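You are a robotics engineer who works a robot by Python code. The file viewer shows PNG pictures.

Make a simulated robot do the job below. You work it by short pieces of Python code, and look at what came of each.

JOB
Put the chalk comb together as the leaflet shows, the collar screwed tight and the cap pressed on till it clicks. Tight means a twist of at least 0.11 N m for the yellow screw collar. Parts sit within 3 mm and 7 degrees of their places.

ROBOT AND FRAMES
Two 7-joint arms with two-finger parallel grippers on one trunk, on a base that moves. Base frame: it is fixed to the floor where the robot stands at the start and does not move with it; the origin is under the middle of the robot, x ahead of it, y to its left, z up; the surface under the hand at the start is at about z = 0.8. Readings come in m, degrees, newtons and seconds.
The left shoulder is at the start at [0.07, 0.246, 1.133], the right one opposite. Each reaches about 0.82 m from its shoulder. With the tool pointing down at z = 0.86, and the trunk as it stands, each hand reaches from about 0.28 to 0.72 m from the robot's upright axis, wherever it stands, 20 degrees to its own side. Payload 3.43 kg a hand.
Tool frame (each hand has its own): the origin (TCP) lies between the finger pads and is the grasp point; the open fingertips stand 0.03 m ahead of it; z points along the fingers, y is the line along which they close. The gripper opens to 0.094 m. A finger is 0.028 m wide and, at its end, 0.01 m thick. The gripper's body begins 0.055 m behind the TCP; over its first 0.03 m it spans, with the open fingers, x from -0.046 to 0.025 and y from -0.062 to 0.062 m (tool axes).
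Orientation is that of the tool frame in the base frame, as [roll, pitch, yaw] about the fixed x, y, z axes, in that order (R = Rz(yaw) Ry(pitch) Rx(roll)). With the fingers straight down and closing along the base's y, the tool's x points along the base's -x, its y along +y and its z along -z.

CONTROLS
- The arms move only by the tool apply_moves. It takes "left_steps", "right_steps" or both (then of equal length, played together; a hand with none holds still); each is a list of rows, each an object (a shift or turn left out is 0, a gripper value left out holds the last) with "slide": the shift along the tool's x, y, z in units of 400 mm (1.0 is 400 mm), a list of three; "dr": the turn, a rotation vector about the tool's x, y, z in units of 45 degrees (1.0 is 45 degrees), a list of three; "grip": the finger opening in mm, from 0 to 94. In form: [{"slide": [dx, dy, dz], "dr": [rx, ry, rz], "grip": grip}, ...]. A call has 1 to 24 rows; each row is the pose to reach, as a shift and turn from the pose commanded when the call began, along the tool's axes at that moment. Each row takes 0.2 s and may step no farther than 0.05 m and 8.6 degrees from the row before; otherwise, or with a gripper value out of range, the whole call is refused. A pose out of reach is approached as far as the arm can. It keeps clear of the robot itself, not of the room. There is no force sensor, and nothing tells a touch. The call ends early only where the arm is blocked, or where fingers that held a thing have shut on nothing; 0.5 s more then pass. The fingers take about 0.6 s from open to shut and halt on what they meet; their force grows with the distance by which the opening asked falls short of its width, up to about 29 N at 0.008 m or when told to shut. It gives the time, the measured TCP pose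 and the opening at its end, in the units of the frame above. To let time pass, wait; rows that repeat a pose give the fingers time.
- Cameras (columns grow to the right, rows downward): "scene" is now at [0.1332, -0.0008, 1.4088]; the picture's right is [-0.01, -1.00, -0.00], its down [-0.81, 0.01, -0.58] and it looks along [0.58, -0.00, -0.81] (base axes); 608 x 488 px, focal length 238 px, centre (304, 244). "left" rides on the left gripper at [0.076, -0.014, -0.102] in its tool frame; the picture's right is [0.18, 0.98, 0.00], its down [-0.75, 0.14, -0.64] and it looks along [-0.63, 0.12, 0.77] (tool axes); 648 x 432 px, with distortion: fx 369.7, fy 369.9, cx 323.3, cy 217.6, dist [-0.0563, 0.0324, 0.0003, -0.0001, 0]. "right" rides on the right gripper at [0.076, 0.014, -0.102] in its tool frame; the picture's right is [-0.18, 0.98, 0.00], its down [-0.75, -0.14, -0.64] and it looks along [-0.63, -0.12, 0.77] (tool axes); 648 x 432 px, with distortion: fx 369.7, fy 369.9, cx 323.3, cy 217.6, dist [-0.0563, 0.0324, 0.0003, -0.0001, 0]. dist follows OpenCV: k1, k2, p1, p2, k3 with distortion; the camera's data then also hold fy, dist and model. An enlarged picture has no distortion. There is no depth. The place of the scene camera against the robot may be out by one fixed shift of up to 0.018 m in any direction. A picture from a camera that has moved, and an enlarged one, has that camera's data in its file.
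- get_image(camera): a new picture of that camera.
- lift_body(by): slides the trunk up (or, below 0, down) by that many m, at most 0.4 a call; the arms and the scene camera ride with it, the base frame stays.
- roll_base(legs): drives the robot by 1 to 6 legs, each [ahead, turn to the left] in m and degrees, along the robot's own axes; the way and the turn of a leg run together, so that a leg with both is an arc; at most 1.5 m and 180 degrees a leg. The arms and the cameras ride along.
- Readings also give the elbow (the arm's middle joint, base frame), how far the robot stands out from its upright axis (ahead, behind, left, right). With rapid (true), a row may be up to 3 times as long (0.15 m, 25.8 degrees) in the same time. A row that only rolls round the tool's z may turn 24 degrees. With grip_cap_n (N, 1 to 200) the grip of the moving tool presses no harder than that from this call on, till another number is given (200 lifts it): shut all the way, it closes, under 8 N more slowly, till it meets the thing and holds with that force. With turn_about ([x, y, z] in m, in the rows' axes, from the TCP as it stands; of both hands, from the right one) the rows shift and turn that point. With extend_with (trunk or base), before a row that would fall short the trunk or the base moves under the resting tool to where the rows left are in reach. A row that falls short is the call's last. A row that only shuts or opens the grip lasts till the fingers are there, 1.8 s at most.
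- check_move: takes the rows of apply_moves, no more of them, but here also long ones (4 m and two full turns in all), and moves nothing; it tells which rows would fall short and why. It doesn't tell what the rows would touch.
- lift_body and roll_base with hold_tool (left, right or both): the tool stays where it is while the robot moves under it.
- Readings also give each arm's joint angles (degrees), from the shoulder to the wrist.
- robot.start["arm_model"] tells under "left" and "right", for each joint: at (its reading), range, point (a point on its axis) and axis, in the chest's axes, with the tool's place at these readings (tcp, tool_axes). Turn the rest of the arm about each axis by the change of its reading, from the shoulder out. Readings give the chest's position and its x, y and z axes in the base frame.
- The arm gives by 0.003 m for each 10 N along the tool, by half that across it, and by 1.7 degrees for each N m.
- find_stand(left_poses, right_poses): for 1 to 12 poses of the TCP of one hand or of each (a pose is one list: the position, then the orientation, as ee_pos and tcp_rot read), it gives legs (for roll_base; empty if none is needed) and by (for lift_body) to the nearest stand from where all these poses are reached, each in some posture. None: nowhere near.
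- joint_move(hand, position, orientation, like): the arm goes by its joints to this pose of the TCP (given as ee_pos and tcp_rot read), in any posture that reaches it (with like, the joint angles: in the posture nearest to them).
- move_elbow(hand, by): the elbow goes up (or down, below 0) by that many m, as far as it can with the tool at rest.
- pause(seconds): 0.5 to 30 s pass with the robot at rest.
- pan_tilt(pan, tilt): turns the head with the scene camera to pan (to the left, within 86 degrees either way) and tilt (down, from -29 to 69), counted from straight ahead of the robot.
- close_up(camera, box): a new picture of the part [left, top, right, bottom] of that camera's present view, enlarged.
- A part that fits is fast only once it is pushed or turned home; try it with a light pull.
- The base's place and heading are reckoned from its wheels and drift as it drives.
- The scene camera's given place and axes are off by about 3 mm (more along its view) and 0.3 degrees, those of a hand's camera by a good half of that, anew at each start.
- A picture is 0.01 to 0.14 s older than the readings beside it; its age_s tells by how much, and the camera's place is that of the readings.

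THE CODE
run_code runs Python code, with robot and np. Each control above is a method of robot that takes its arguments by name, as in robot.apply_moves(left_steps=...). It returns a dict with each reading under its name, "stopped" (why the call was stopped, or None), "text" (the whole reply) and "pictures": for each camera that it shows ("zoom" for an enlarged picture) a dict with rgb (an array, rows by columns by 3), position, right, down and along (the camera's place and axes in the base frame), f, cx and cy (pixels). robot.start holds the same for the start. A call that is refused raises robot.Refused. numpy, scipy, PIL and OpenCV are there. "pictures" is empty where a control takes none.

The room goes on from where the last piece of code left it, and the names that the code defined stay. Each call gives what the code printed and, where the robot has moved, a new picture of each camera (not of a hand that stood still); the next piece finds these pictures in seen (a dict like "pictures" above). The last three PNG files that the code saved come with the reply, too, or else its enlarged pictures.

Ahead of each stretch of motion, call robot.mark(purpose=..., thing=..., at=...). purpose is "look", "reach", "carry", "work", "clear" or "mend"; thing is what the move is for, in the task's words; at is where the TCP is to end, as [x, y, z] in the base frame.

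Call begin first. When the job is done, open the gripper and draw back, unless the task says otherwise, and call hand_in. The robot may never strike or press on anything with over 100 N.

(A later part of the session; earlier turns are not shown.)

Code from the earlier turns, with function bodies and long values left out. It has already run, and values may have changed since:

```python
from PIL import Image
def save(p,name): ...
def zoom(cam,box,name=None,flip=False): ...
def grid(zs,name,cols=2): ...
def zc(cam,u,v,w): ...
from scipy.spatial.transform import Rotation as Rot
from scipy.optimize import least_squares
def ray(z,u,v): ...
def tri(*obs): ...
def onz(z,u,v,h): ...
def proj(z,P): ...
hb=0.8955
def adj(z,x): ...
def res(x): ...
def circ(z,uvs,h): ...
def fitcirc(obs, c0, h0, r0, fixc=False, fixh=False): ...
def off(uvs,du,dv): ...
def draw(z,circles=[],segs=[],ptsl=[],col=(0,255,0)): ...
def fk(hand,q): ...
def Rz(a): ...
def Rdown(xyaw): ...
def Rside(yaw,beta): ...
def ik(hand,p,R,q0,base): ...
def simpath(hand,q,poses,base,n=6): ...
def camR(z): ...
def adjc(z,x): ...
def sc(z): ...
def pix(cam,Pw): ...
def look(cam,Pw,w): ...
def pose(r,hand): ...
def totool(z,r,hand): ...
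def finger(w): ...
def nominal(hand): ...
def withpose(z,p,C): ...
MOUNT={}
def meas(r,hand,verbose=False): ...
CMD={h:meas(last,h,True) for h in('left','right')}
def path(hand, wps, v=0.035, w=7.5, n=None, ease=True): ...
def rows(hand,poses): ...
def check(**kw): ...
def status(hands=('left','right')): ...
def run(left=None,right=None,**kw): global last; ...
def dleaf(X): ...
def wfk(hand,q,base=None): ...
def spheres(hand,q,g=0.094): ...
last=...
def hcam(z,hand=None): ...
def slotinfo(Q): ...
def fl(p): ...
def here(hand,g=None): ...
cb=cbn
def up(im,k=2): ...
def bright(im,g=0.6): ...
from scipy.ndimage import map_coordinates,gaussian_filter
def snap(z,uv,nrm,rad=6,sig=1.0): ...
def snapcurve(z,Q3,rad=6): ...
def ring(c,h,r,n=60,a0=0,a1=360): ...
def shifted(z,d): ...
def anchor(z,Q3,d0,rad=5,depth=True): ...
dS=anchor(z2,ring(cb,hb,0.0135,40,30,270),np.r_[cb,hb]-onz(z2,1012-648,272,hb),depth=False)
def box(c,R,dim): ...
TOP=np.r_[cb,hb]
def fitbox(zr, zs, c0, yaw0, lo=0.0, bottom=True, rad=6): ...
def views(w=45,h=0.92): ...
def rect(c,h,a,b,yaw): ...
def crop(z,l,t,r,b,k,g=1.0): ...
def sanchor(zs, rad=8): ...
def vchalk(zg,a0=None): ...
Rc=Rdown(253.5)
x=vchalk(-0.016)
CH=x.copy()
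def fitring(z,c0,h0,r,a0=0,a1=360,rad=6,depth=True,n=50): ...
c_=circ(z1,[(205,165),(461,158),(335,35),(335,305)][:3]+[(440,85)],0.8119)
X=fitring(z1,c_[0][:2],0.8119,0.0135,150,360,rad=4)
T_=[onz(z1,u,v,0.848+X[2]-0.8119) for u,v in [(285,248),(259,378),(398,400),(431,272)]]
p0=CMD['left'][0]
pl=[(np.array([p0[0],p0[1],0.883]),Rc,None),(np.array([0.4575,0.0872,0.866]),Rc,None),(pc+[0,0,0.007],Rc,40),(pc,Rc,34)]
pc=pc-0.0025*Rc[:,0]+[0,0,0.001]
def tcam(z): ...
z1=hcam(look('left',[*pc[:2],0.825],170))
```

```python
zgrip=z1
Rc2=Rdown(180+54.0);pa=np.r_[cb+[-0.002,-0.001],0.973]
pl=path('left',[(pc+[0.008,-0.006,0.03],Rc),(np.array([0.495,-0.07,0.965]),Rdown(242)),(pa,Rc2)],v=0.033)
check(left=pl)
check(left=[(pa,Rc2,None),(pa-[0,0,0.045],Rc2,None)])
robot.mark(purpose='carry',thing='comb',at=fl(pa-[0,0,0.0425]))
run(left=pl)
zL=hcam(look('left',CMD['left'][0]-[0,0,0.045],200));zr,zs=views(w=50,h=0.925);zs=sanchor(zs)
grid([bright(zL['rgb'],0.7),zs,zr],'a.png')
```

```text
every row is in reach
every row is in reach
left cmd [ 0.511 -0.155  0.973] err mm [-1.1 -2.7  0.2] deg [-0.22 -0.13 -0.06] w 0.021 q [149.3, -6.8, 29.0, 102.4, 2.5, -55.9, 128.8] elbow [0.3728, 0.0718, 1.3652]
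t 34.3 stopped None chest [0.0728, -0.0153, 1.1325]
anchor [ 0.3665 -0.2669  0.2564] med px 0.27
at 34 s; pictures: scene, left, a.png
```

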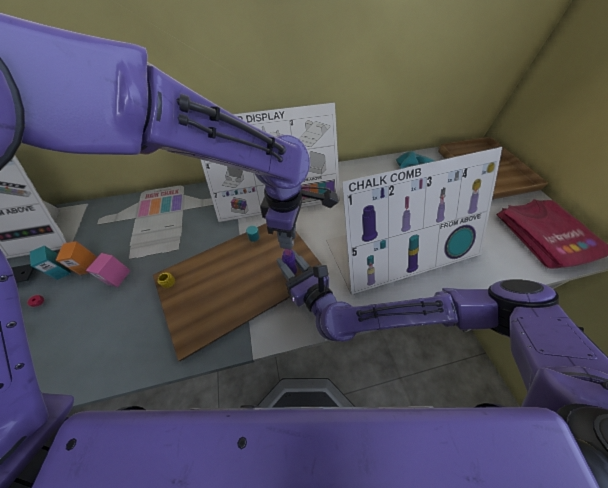

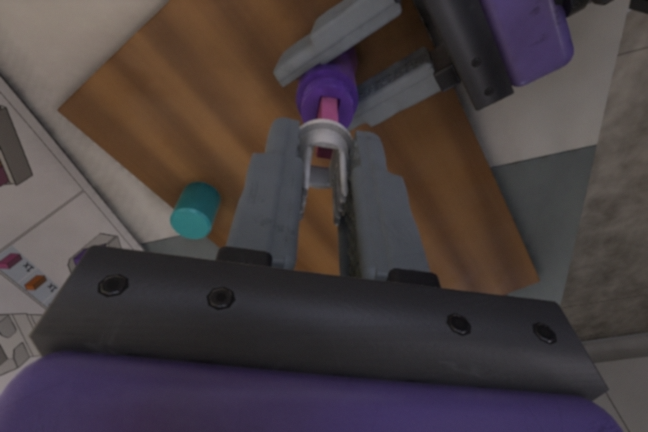

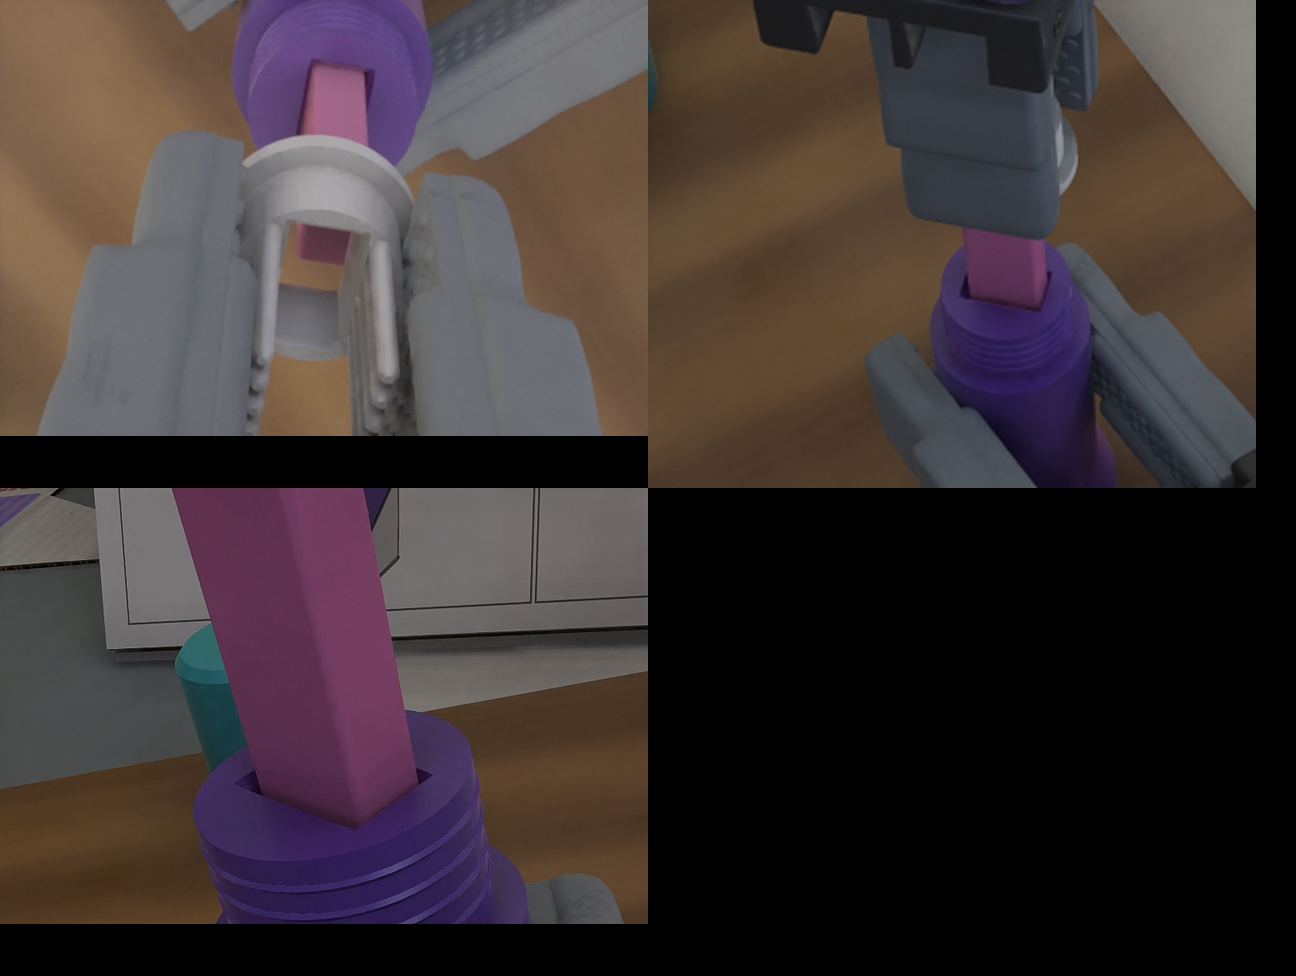

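```python
zL=look('left',CMD['left'][0]-[0,0,0.042],190);zL2=crop(hcam(zL),190,0,460,436,3,0.7)
zs=sanchor(shifted(look('scene',[*cb,0.92],40),dS));zs2=crop(zs,150,0,450,436,3,0.7)
Image.fromarray(np.hstack([zL2['rgb'],zs2['rgb']])).save('a.png')
```

```text
anchor [ 0.3326 -0.2072  0.2243] med px 0.29
at 34 s; pictures: a.png
```

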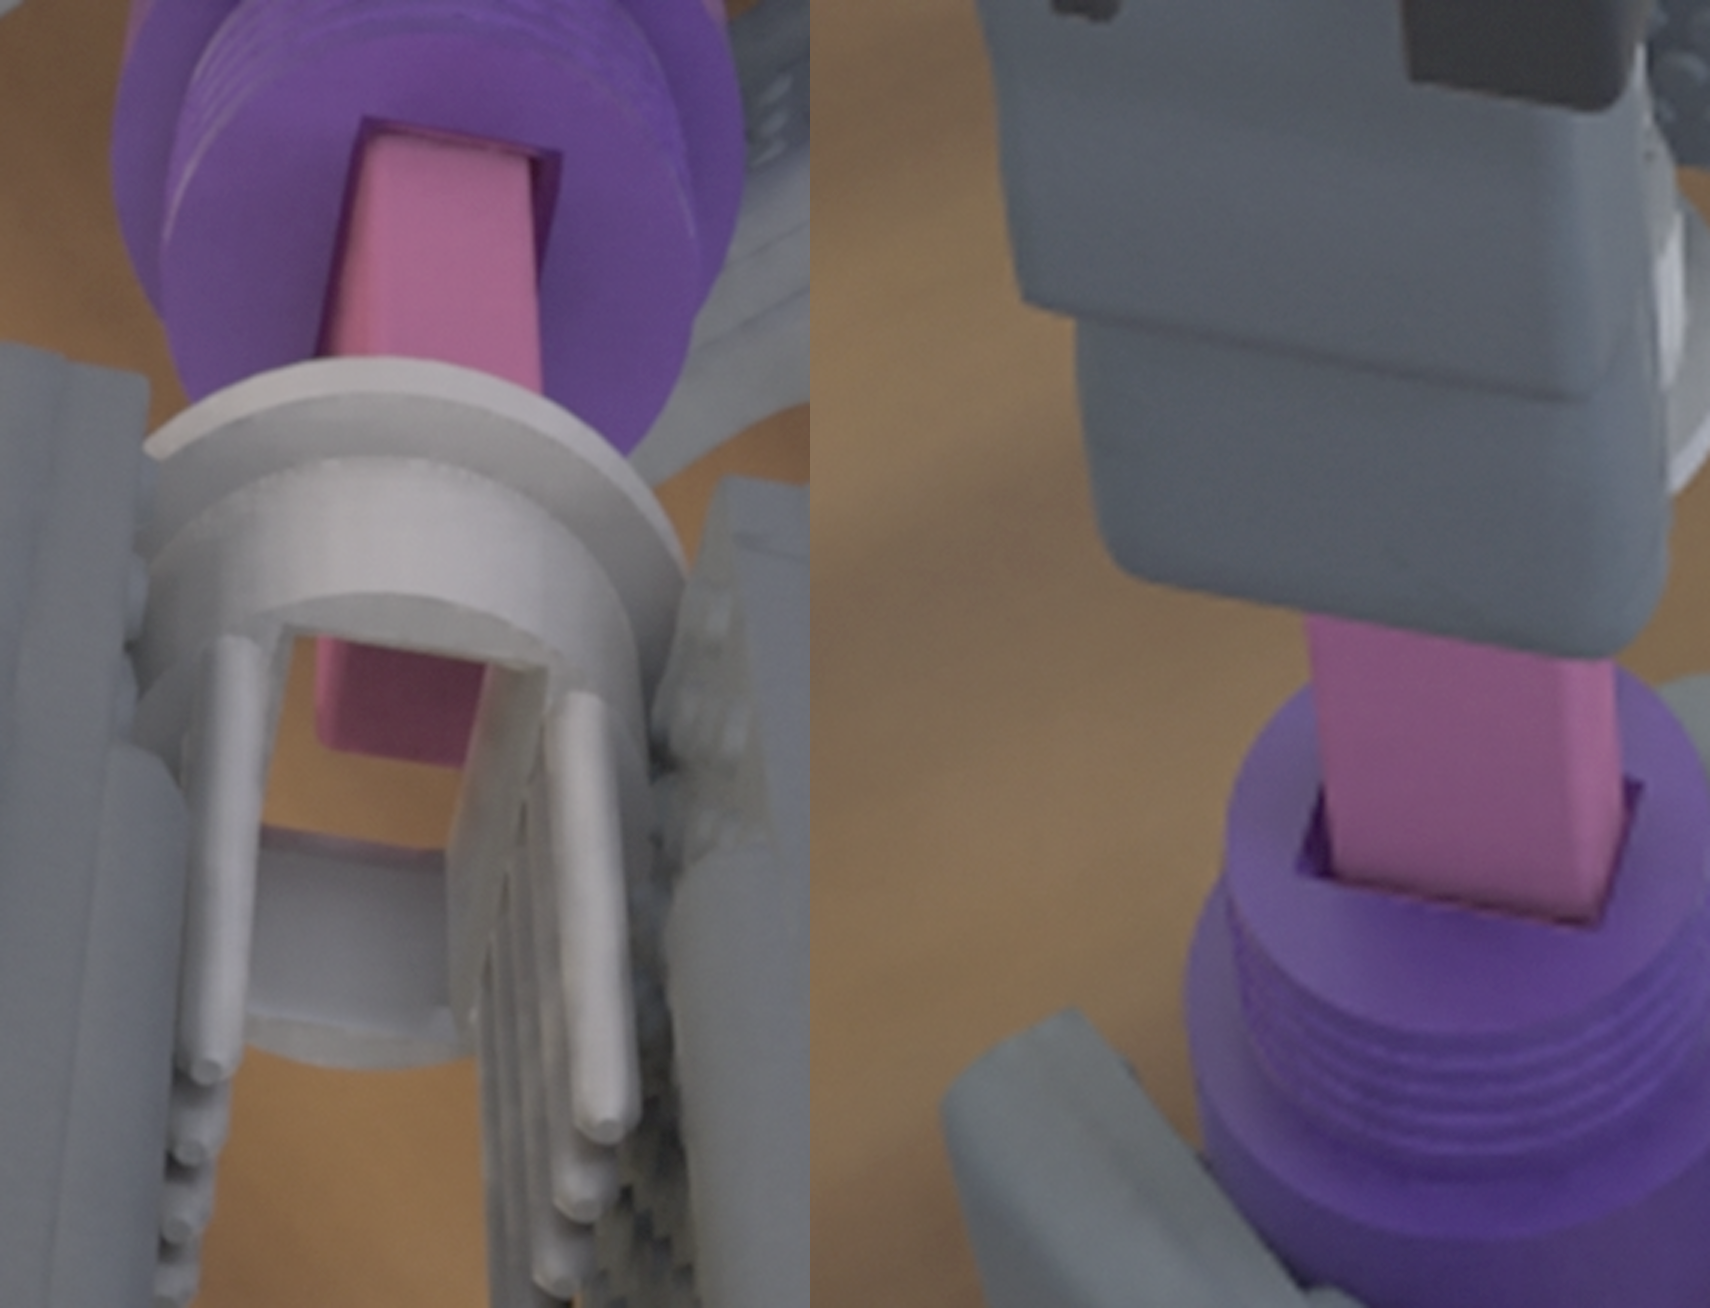

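```python
def gfit(items,x0,prior,rad=(8,5,4)):
    x=np.array(x0,float)
    for r_ in rad:
        O=[snapcurve(cf(x),qf(x),r_)[:2] for cf,qf in items]
        s=least_squares(lambda x:np.concatenate([((proj(cf(x),qf(x))-e)*n).sum(1) for (cf,qf),(e,n) in zip(items,O)]+[prior(x)]),x,loss='soft_l1',f_scale=0.7);x=s.x
    print('med px',np.median(np.abs(s.fun)).round(2),'sd',np.sqrt(np.diag(np.linalg.pinv(s.jac.T@s.jac))).round(2));return x
def prep(z):
    z['_f']=gaussian_filter(z['rgb'].astype(float),(1,1,0));return z
zLh=prep(hcam(zL));prep(zs)
Rch=Rz(CH[5])@Rot.from_euler('xy',CH[3:5],degrees=True).as_matrix();chT=TOP+CH[:3]/1000+Rch@[0,0,0.05]
print('chalk top',(chT-TOP)*1000)
c_=circ(zL2,[(162,260),(697,260),(430,33),(185,395),(640,435)],hb);print(c_)
D0=np.r_[cb-c_[0][:2],0]*1000
c2=circ(shifted(zL2,D0/1000),[(146,441),(260,372),(390,355),(540,393),(630,462),(680,550)],0.938);print(c2)
cL=lambda x:shifted(zLh,x[:3]/1000);cS=lambda x:zs
C=lambda x:TOP+x[3:6]/1000
items=[(cL,lambda x:ring(cb,hb-0.0155,0.0168,10,135,165)),(cL,lambda x:ring(cb,hb-0.0155,0.0168,10,330,360)),
 (cL,lambda x:ring(cb,hb,0.0135,8,115,135)),(cL,lambda x:ring(cb,hb,0.0135,6,352,367)),
 (cL,lambda x:chT+np.linspace([0.00725,-0.0028,0],[0.00725,0.0005,0],8)@Rch.T),(cL,lambda x:chT+np.linspace([0.006,-0.0038,0],[0.003,-0.0038,0],8)@Rch.T),
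 (cL,lambda x:ring(C(x),C(x)[2],0.0135,24,185,290)),(cL,lambda x:ring(C(x),C(x)[2]+0.0133,0.0107,8,50,85)),
 (cS,lambda x:ring(C(x),C(x)[2],0.0135,10,215,245)),(cS,lambda x:ring(C(x),C(x)[2]+0.002,0.0135,10,260,290))]
x=gfit(items,np.r_[D0,(c2[0][:2]-cb)*1000,42.5],lambda x:np.array([x[2]/1.5,(x[5]-x[2]-42.5)/1.0])*2,rad=(12,6,4))
print(x,'comb - chalk top, slot frame',Rz(54).T@(C(x)-chT)*1000)
B=box(chT-Rch@[0,0,0.025],Rch,[0.0145,0.0076,0.05])
cs=[(cb,hb,0.0135),(C(x),C(x)[2],0.0135),(C(x),C(x)[2]+0.0133,0.0107)]
zz=crop(cL(x),190,0,460,436,3,0.7)
slotinfo([onz(zz,u,v,C(x)[2]+0.0133) for u,v in [(278,620),(222,1000),(462,1040),(552,667)]])
print([Rz(54).T@(onz(zz,u,v,C(x)[2]+0.0393)-C(x))*1000 for u,v in [(209,1068),(172,1292),(605,1130),(555,1283)]])
Image.fromarray(np.hstack([draw(zz,cs,B),draw(crop(zs,220,0,490,436,3,0.7),cs,B)])).save('a.png')
```

```text
chalk top [ 0.2045 -0.4866 34.3136]
(array([ 0.5098, -0.1514,  0.0135]), np.float64(0.00014504130833901951))
(array([ 0.5137, -0.1583,  0.0132]), np.float64(6.165835603518313e-05))
med px 0.46 sd [0.06 0.12 0.24 0.07 0.05 0.12]
[ 3.9153 -1.4576 -1.7757  1.252  -3.5734 42.5835] comb - chalk top, slot frame [-1.8816 -2.6618  8.2699]
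[ 0.5141 -0.1576  0.9514] 17.0 55.0 10.0 143.4
[array([-6.9179, -6.47  , 39.3   ]), array([ 2.2727, -6.2852, 39.3   ]), array([-6.836 ,  6.3149, 39.3   ]), array([-0.4186,  6.0711, 39.3   ])]
at 34 s; pictures: a.png
```

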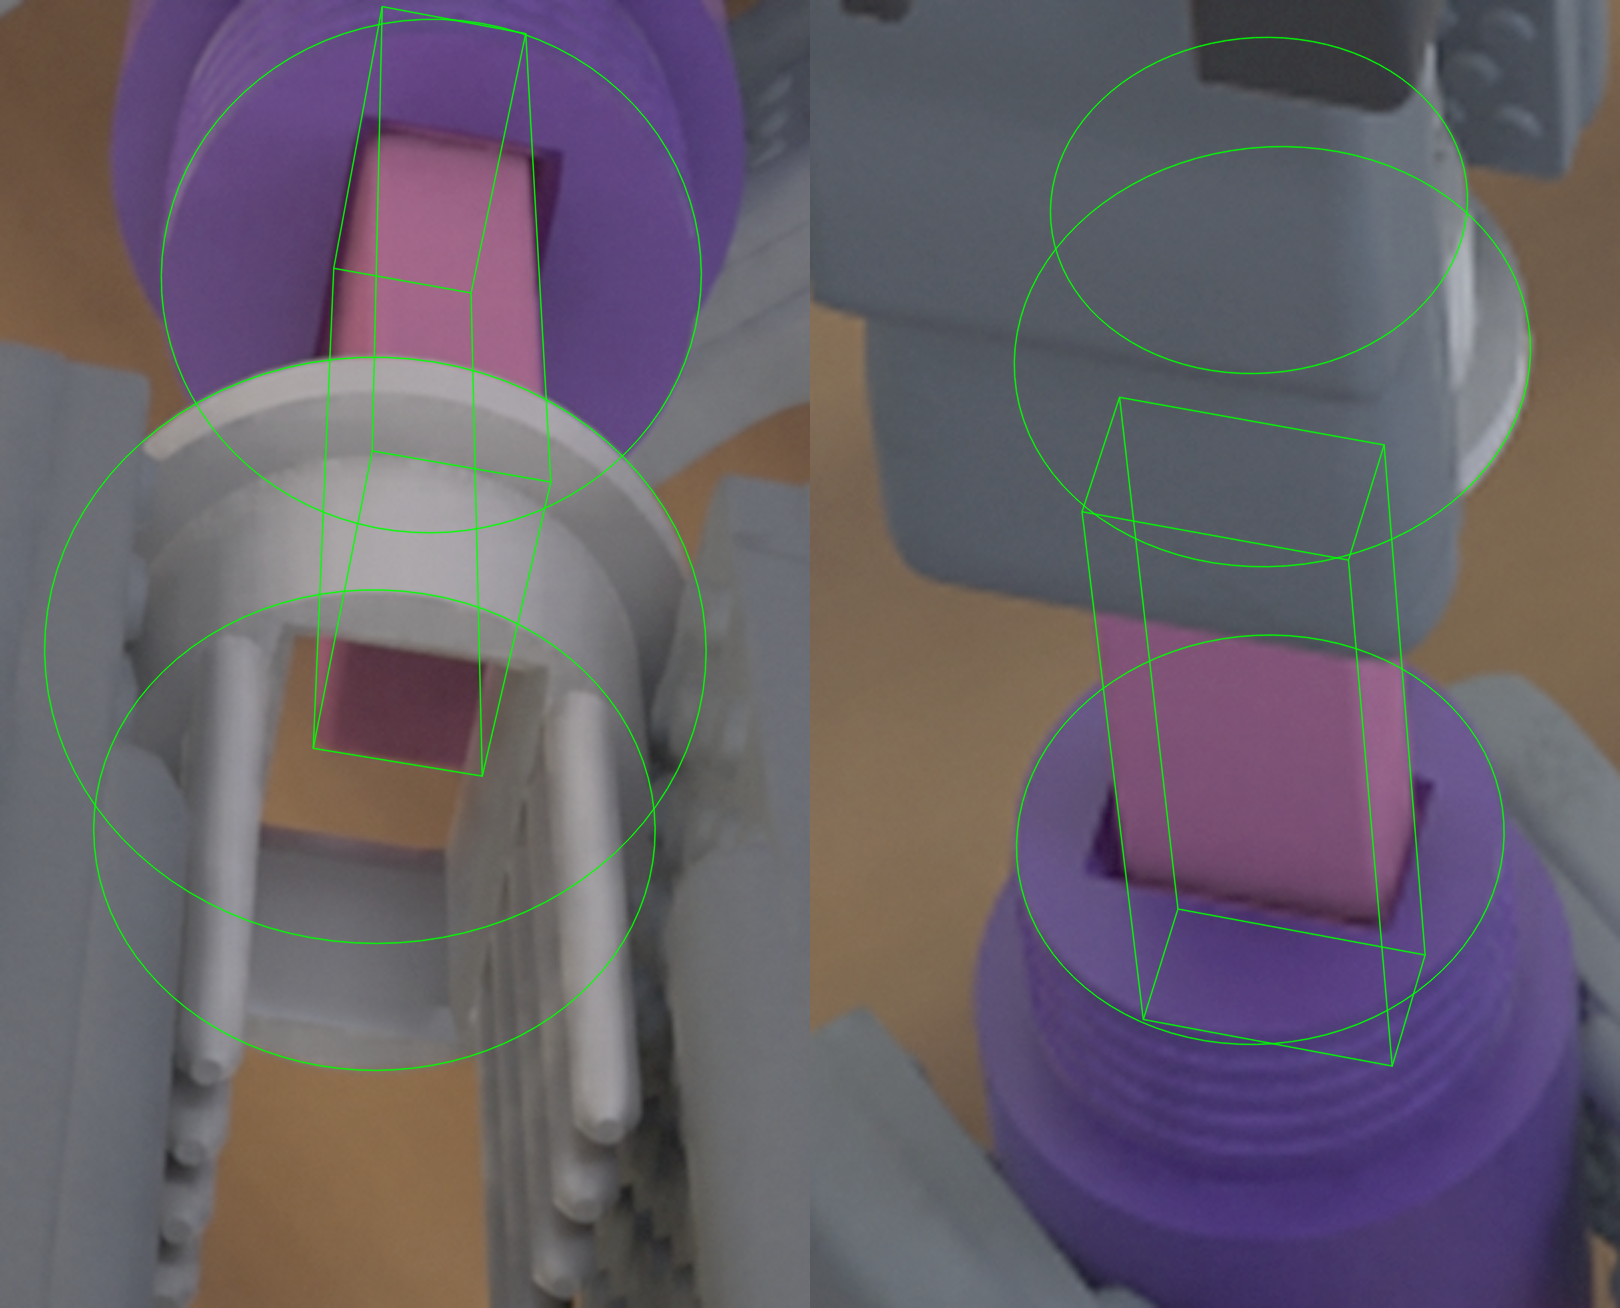

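```python
def sanchor(zs,rad=8):
    v=TOP-zs['position'];az=np.degrees(np.arctan2(v[1],v[0]))
    return shifted(zs,anchor(zs,ring(cb,hb-0.016,0.017,24,az+95,az+265),[0,0,0],depth=False,rad=rad))
d=np.r_[(chT-C(x))[:2],-0.0055];xprev=x.copy()
run(left=path('left',[(CMD['left'][0]+d,Rc2)],n=2))
def vcomb(x0):
    global zLh,zs
    zLh=prep(hcam(look('left',CMD['left'][0]-[0,0,0.042],190)));zs=prep(sanchor(shifted(look('scene',[*cb,0.92],40),dS)))
    h=(CMD['left'][0][2]-0.035-hb)*1000
    x=gfit(items,x0,lambda x:np.array([x[2]/1.5,(x[5]-x[2]-h)/1.0])*2,rad=(10,6,4))
    print(x,'comb - chalk top, slot frame',Rz(54).T@(C(x)-chT)*1000)
    cs=[(cb,hb,0.0135),(C(x),C(x)[2],0.0135),(C(x),C(x)[2]+0.0133,0.0107)]
    Image.fromarray(np.hstack([draw(crop(cL(x),190,0,460,436,2,0.7),cs,B),draw(crop(zs,220,0,490,436,2,0.7),cs,B)])).save('a.png');return x
x=vcomb(xprev+np.r_[0,0,0,d*1000])
```

```text
left cmd [ 0.51   -0.1519  0.9675] err mm [ 0.  -2.2  0.2] deg [-0.32 -0.2  -0.06] w 0.021 q [149.2, -6.7, 28.6, 103.4, 1.9, -54.4, 128.2] elbow [0.3711, 0.0711, 1.3661]
t 35.1 stopped None chest [0.073, -0.0152, 1.1325]
anchor [-0.1649 -0.0587 -0.0889] med px 0.21
med px 0.4 sd [0.07 0.12 0.25 0.07 0.05 0.14]
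[ 5.074  -0.9299 -1.7118  1.3364  0.0231 37.1613] comb - chalk top, slot frame [ 1.0776 -0.6161  2.8477]
at 35 s; pictures: scene, left, a.png
```

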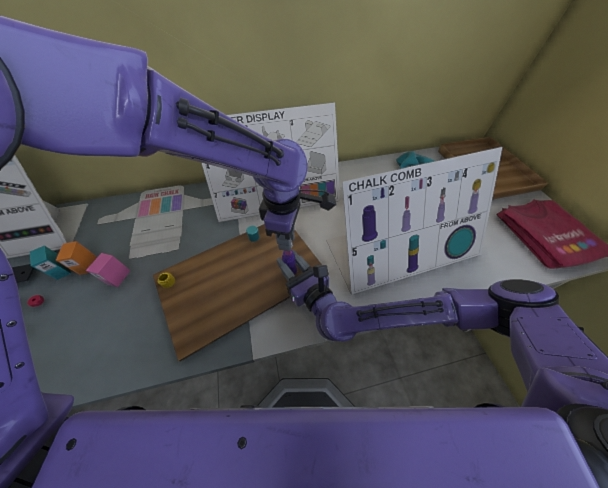

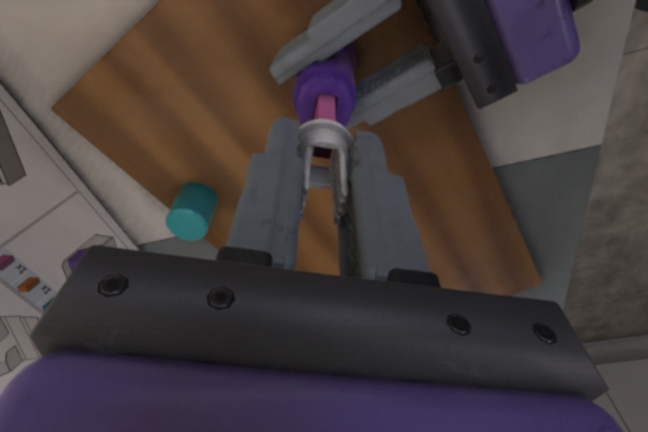

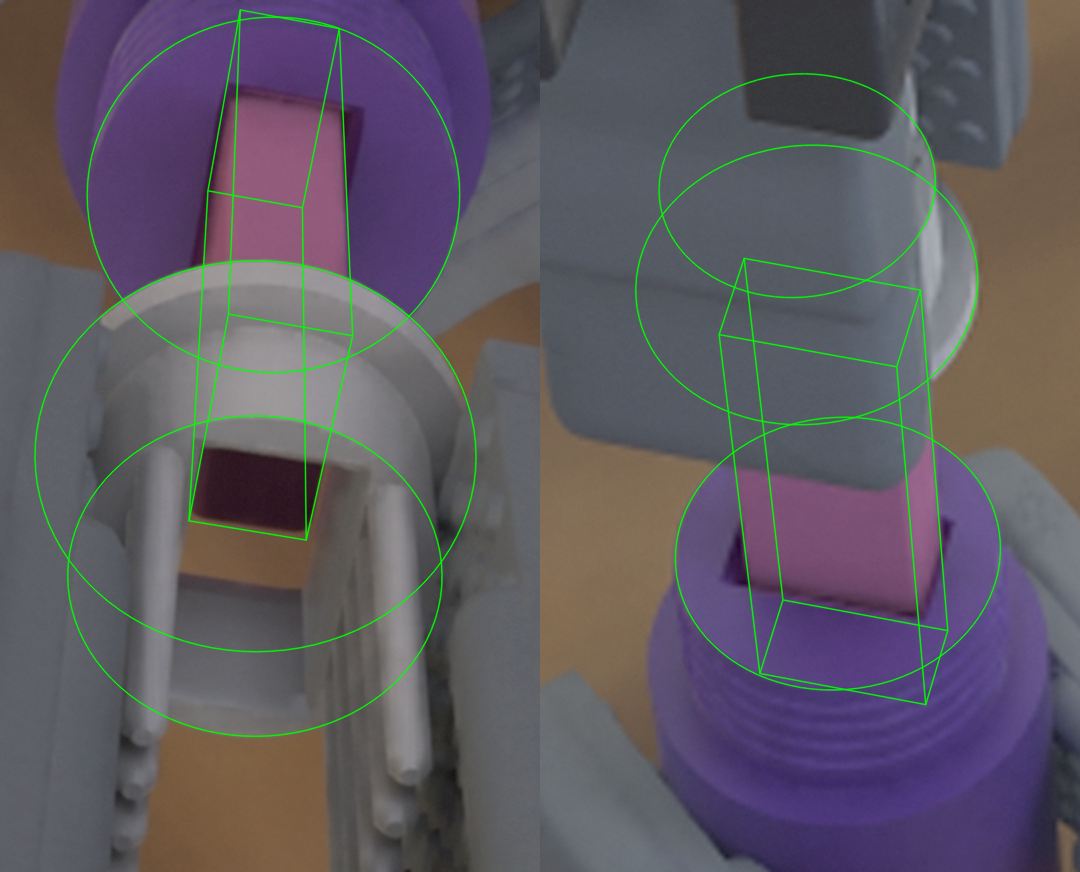

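```python
d=np.r_[(chT-C(x))[:2],0];xprev=x.copy();p0=CMD['left'][0]
robot.mark(purpose='work',thing='comb down over the chalk',at=fl(p0+d-[0,0,0.037]))
run(left=[(p0+d-[0,0,k],Rc2,None) for k in(0.001,0.0035,0.006,0.009)])
x=vcomb(xprev+np.r_[0,0,0,d[:2]*1000,-9])
save(views()[0],'b.png')
```

```text
left cmd [ 0.5088 -0.1524  0.9585] err mm [ 1.1 -1.4 -0.3] deg [-0.3  -0.21 -0.06] w 0.021 q [147.8, -6.6, 28.7, 103.7, 0.1, -52.9, 128.8] elbow [0.376, 0.0696, 1.359]
t 36.4 stopped None chest [0.0731, -0.0162, 1.1337]
anchor [-0.1849 -0.1121 -0.0907] med px 0.23
med px 0.5 sd [0.06 0.12 0.24 0.07 0.05 0.14]
[ 5.3505 -0.3085 -2.6047  0.5635  0.2046 27.1127] comb - chalk top, slot frame [ 0.7702  0.1159 -7.2009]
at 36 s; pictures: scene, left, a.png, b.png
```

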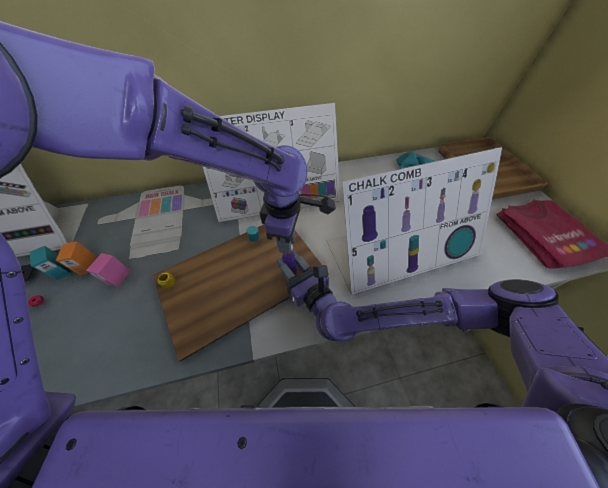

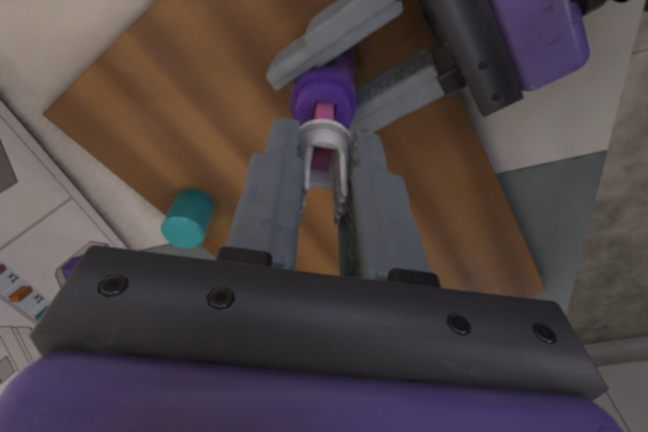

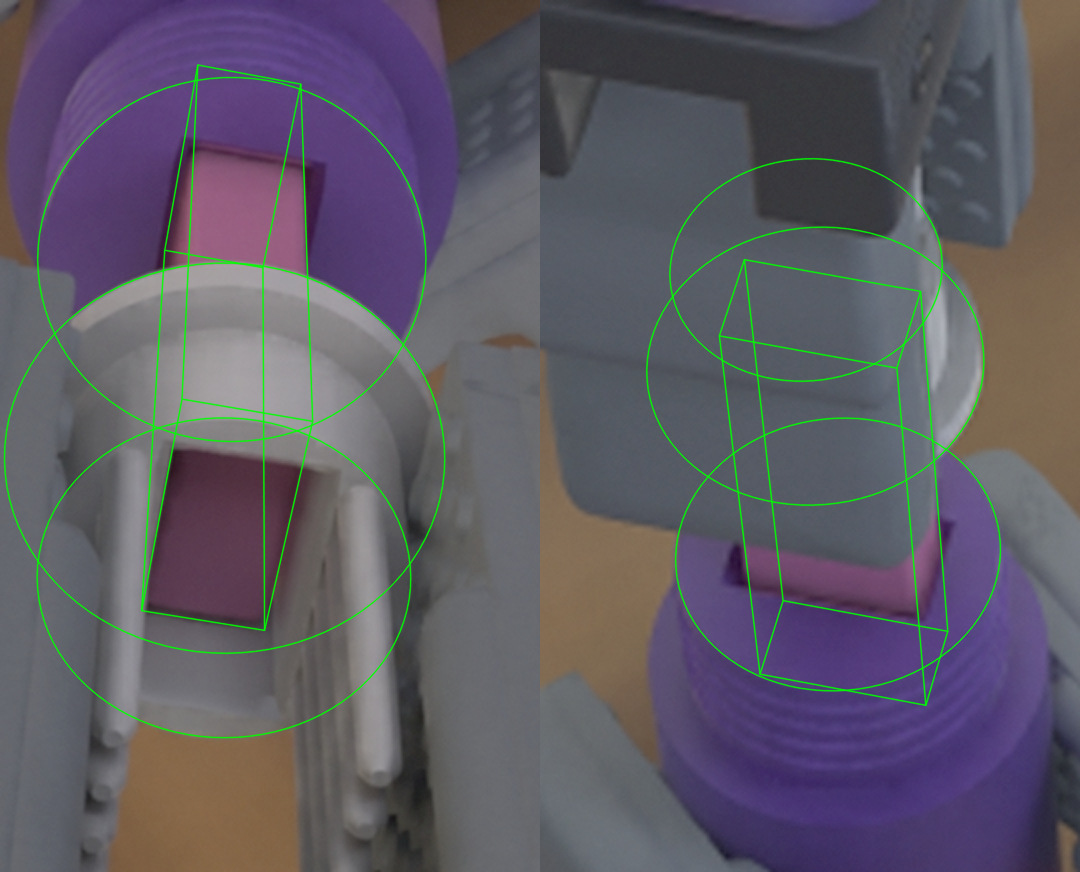

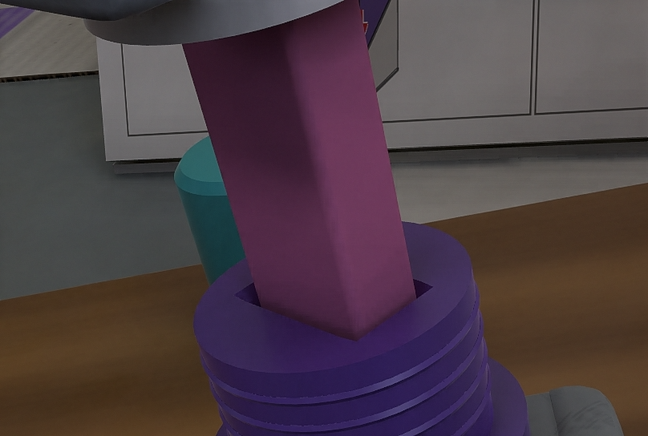

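```python
d=np.r_[-x[3:5]/1000,0];xprev=x.copy();p0=CMD['left'][0]
run(left=[(p0+d-[0,0,k],Rc2,None) for k in(0.004,0.010,0.016,0.021,0.0245)])
def vlow(x0,h):
    global zLh,zs,zr
    zLh=prep(hcam(look('left',CMD['left'][0]-[0,0,0.042],190)));zr,zs=views(w=40);prep(zr);zs=prep(zs)
    it=[items[0],items[1],items[6],(lambda x:zr,lambda x:ring(C(x),C(x)[2],0.0135,24,140,265))]
    x=gfit(it,x0,lambda x:np.array([(x[2]+2.5)/1.5,(x[5]-x[2]-h)/1.0])*2,rad=(12,6,4));print(x)
    cs=[(cb,hb,0.0135),(cb,hb-0.0155,0.0168),(C(x),C(x)[2],0.0135)]
    Image.fromarray(np.hstack([draw(crop(cL(x),170,0,460,436,2,0.7),cs),draw(crop(zr,100,0,540,436,2,0.7),cs)])).save('a.png');return x
x=vlow(xprev+np.r_[0,0,0,d[:2]*1000,-24.5],(CMD['left'][0][2]-0.0335-hb)*1000)
```

```text
left cmd [ 0.5083 -0.1526  0.934 ] err mm [-0.5 -1.6 -0.8] deg [-0.25 -0.21  0.03] w 0.021 q [145.0, -8.3, 27.6, 103.8, -1.1, -48.9, 127.7] elbow [0.3821, 0.0585, 1.3509]
t 37.7 stopped None chest [0.0729, -0.0162, 1.1337]
med px 0.21 sd [0.11 0.23 0.52 0.1  0.08 0.07]
[ 5.3263 -0.3859 -1.7045  0.2781  0.6727  1.7103]
at 38 s; pictures: scene, left, a.png
```

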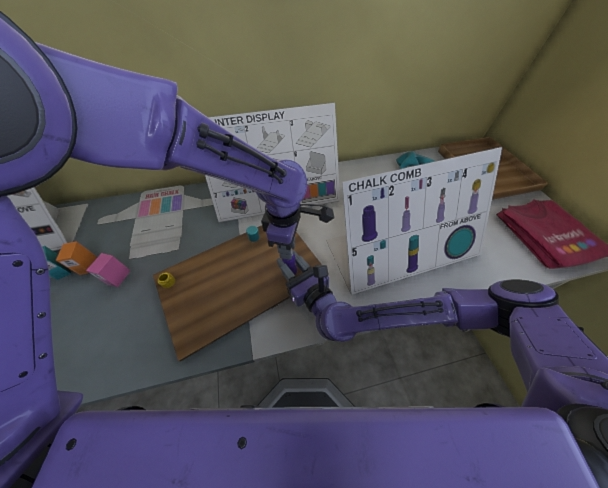

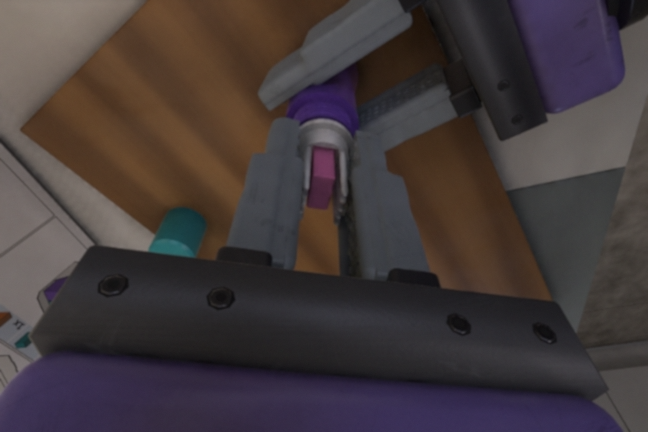

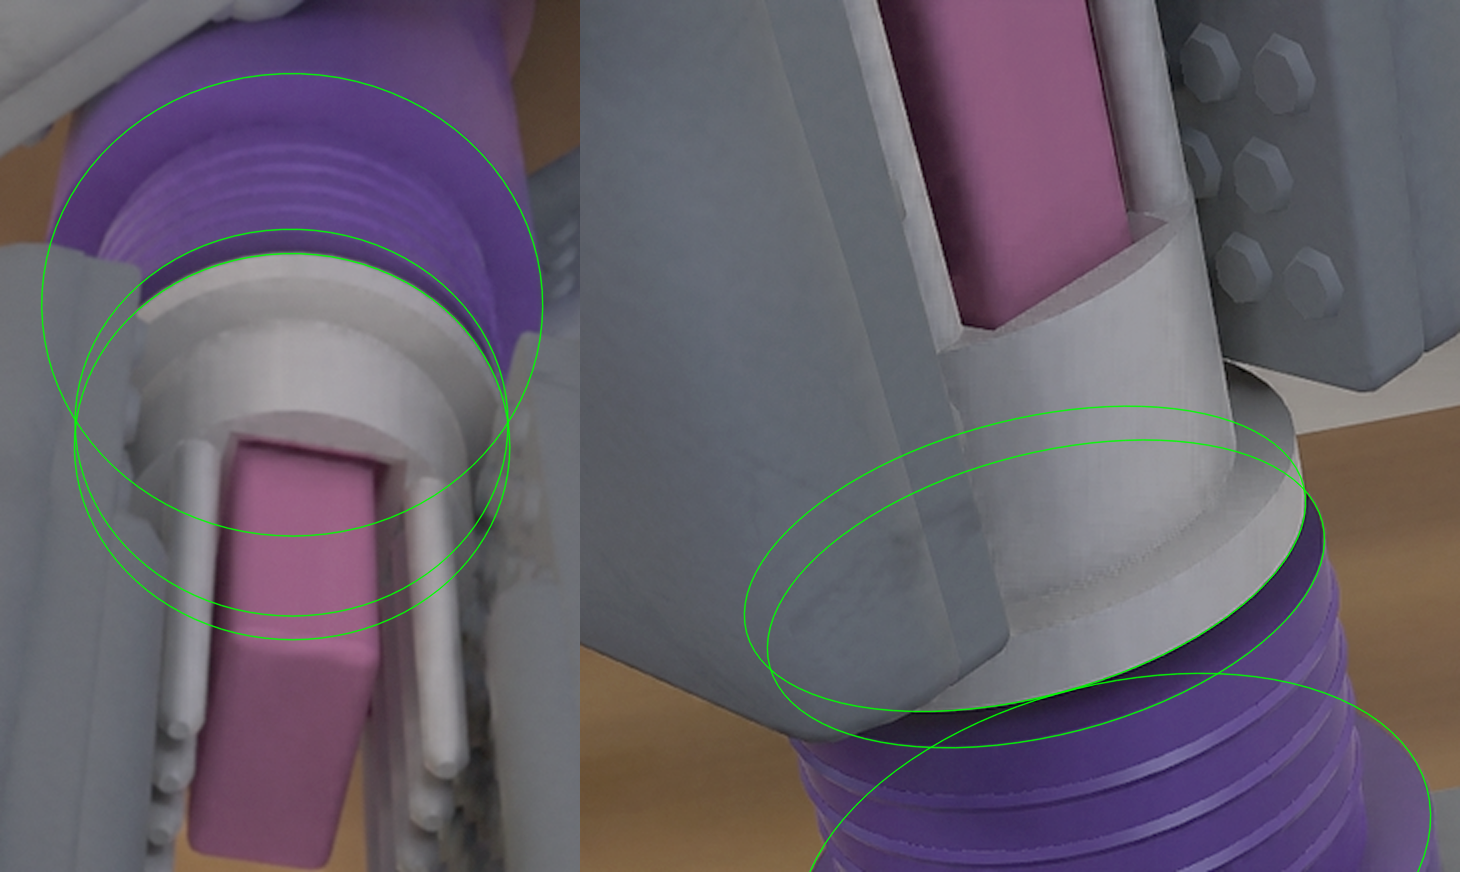

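```python
d=np.r_[-x[3:5]/1000,0];xprev=x.copy();p0=CMD['left'][0]
run(left=[(p0+d-[0,0,k],Rc2,None) for k in(0.0005,0.002,0.0037)])
x=vlow(xprev+np.r_[0,0,1.5,d[:2]*1000,-1.7],0)
```

```text
left cmd [ 0.508  -0.1533  0.9303] err mm [ 0.5 -1.9  1.6] deg [-0.28 -0.21 -0.05] w 0.021 q [144.7, -8.6, 27.6, 103.5, -1.1, -48.6, 127.7] elbow [0.3813, 0.0586, 1.3483]
t 38.6 stopped None chest [0.073, -0.0162, 1.1337]
med px 0.31 sd [0.17 0.27 0.6  0.13 0.08 0.1 ]
[ 5.1399 -0.6948 -0.8467 -0.4095 -0.7987  0.0549]
at 39 s; pictures: scene, a.png
```

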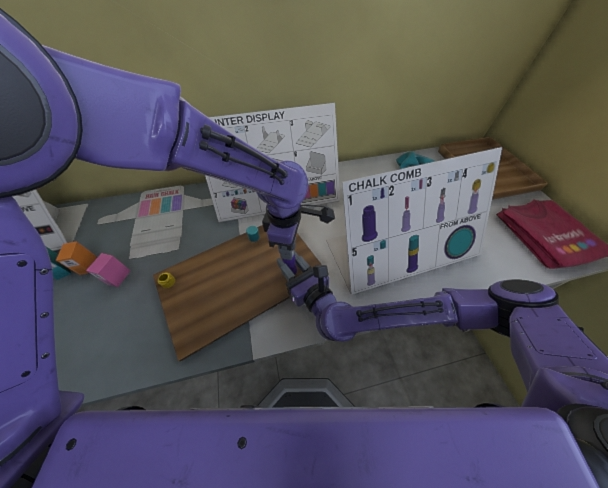

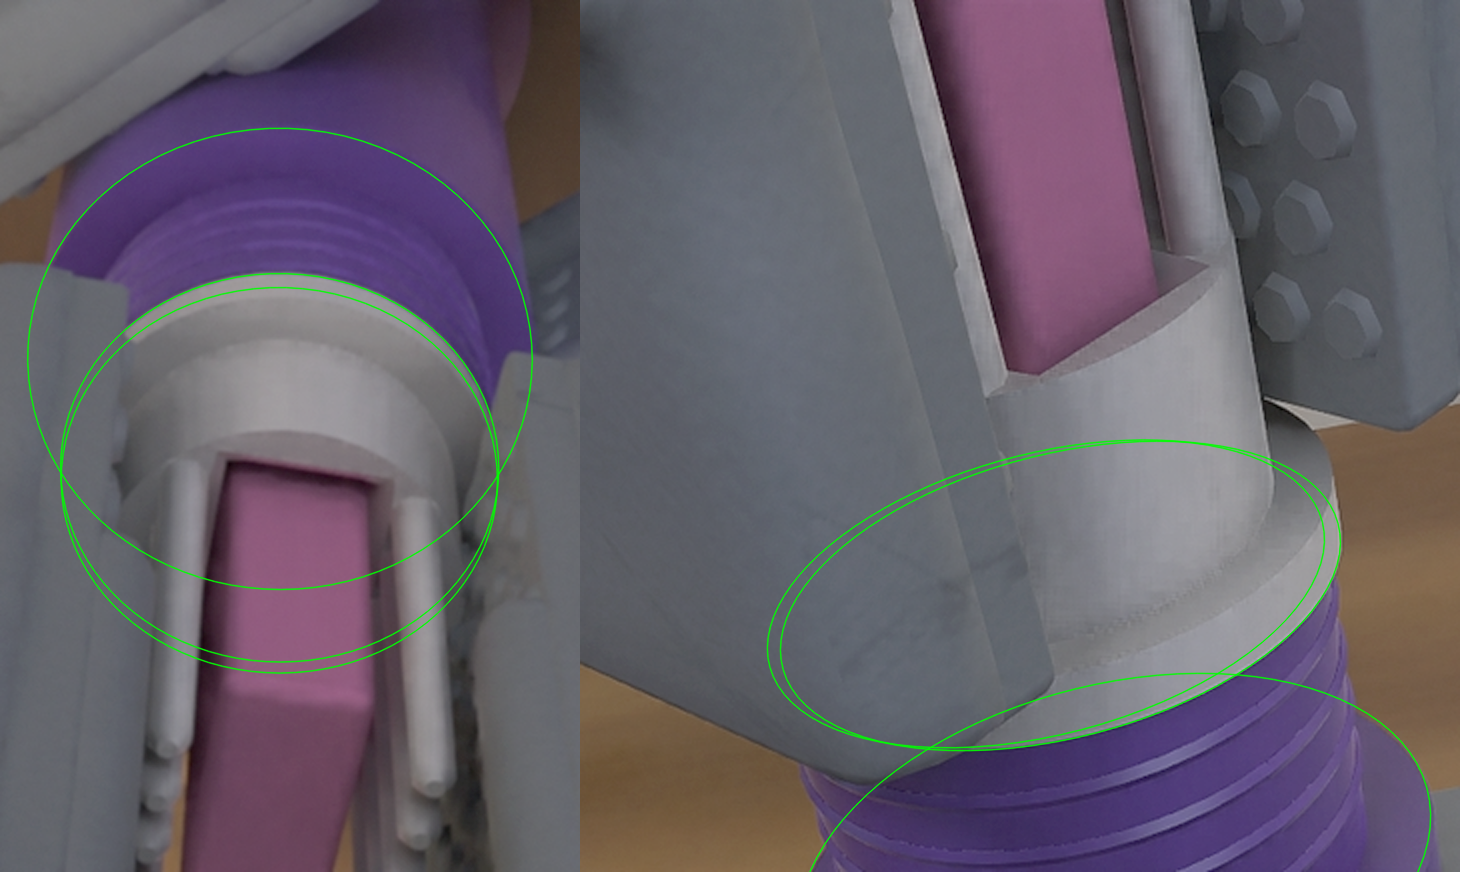

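```python
d=np.r_[-0.75*x[3:5]/1000,0.0012];xprev=x.copy();p0=CMD['left'][0]
run(left=[(p0+d,Rc2,None)])
x=vlow(xprev+np.r_[0,0,-1,d[:2]*1000,0],0)
```

```text
left cmd [ 0.5083 -0.1527  0.9315] err mm [-0.5 -1.8 -0.5] deg [-0.3  -0.22 -0.04] w 0.021 q [144.9, -8.4, 27.6, 103.8, -1.1, -48.6, 127.6] elbow [0.3806, 0.0603, 1.3511]
t 39.1 stopped None chest [0.073, -0.0161, 1.1337]
med px 0.31 sd [0.1  0.22 0.47 0.11 0.08 0.08]
[ 4.6056 -1.0984 -0.0917 -0.2886  0.1888  0.094 ]
at 39 s; pictures: scene, a.png
```

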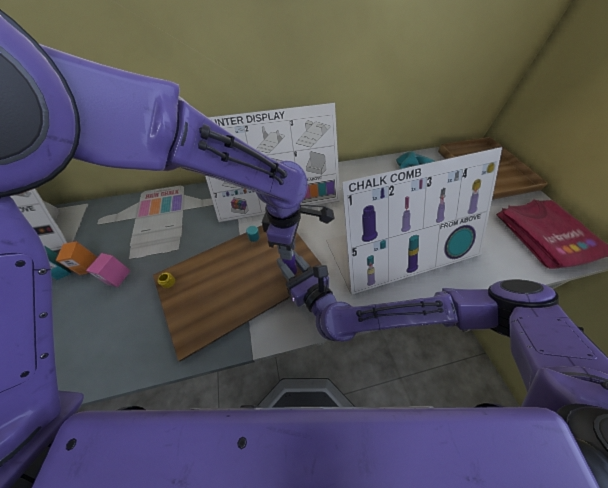

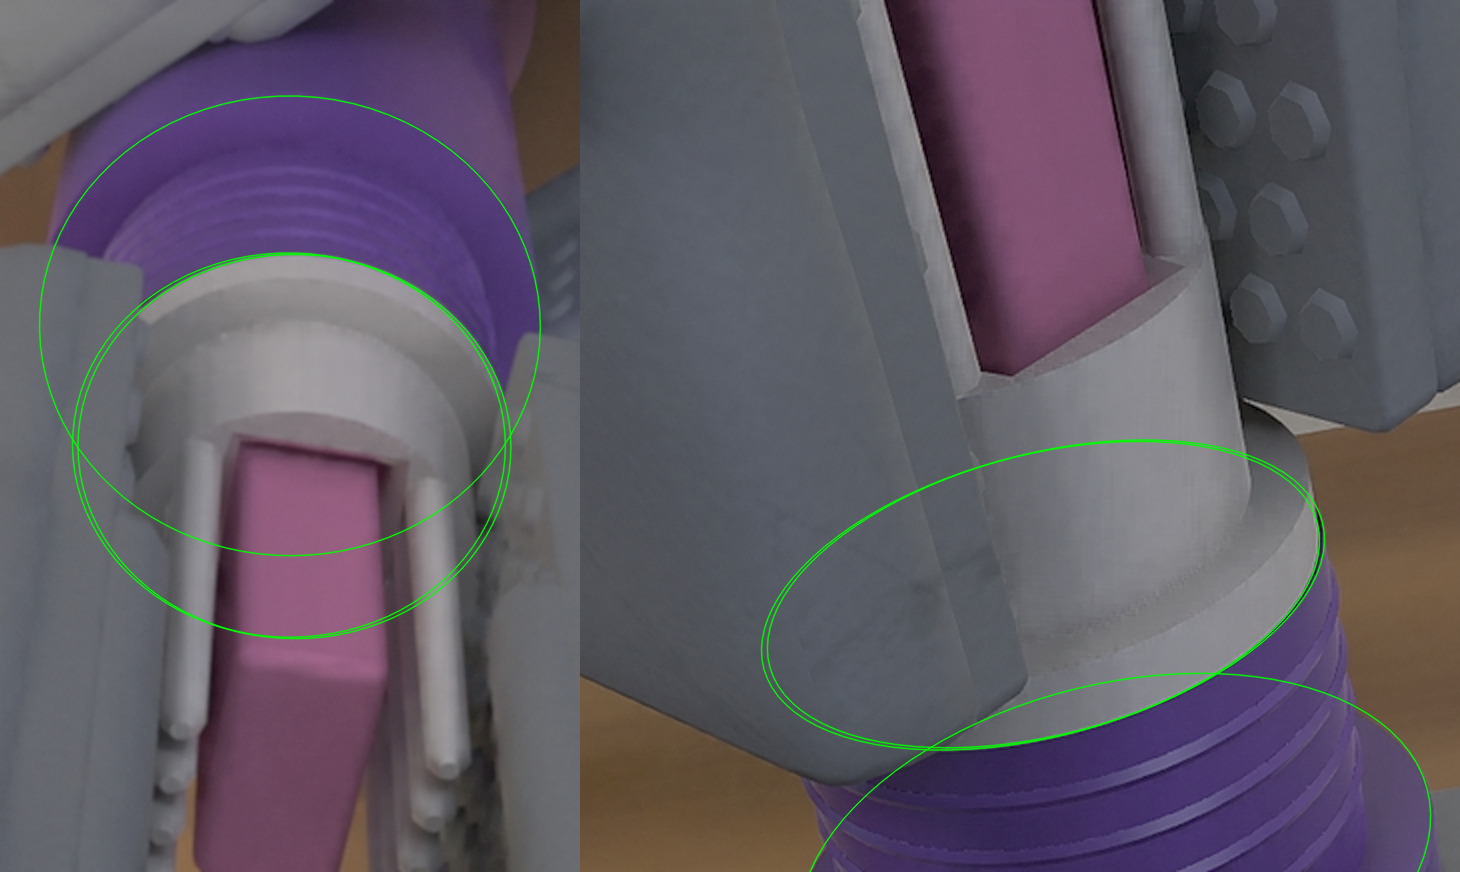

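```python
PB=CMD['left'][0][:2].copy()   # commanded xy of the left hand over the barrel
check(left=[(np.r_[PB,0.916],Rdown(a),37) for a in (268,230,190,150,110,70,30,-10,-50)])
cl=np.array([0.6085,0.1587])+[-0.001,0.004];Rk=Rdown(266)
p0=CMD['left'][0]
robot.mark(purpose='clear',thing='comb',at=fl(p0+[0,0,0.048]))
run(left=[(p0,Rc2,36)])
pl=path('left',[(p0+[0,0,0.04],Rc2,50),(p0+[0.008,0.03,0.058],Rdown(237),56),(np.r_[cl-[0.012,0.04],0.93],Rdown(262),58),(np.r_[cl,0.885],Rk,58)],v=0.036)
for p,R,g in pl[:5]: print(p-p0,g)
check(left=pl)
robot.mark(purpose='reach',thing='yellow screw collar',at=fl(np.r_[cl,0.8455]))
run(left=pl)
z1=hcam(look('left',[*cl,0.825],150));zr,zs=views();zs=sanchor(zs)
cs=[(cl,0.837,0.013),(cl,0.837,0.0112),(cl,0.8297,0.018)]
grid([draw(z1,cs),draw(zr,[(cb,hb,0.0135)]),draw(zs,[(cb,hb,0.0135),(cb,hb+0.0133,0.0107)])],'a.png')
```

```text
left hand would fall short: row 7, 8, 9 (row 7: the arm would meet the robot's body; short by 0.001 m and 102.0 degrees; another posture of the arm reaches the last pose; with extend_with the robot looks for a place from which the rows are in reach)
left cmd [ 0.5083 -0.1527  0.9315] err mm [-0.4 -1.8 -0.6] deg [-0.31 -0.22 -0.04] w 0.0355 q [144.9, -8.4, 27.6, 103.8, -1.1, -48.6, 127.6] elbow [0.3806, 0.0603, 1.3511]
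t 39.6 stopped None chest [0.073, -0.0161, 1.1337]
[0.    0.    0.023] 43.004512078629205
[0.0017 0.0067 0.0491] 52.23486024027508
[0.0107 0.0395 0.0579] 56.08187441215599
[0.0201 0.0703 0.056 ] 56.33394688928152
[0.0303 0.1026 0.0519] 56.58601936640706
every row is in reach
left cmd [0.6075 0.1627 0.885 ] err mm [ 0.8 -2.6  0.1] deg [-0.32  0.36 -0.02] w 0.0587 q [149.7, 21.4, -12.1, 116.4, -13.4, -35.9, 116.5] elbow [0.4233, 0.2247, 1.3477]
t 42.8 stopped None chest [0.0729, -0.0161, 1.1334]
anchor [-0.179  -0.0112 -0.106 ] med px 0.03
at 43 s; pictures: scene, left, a.png
```

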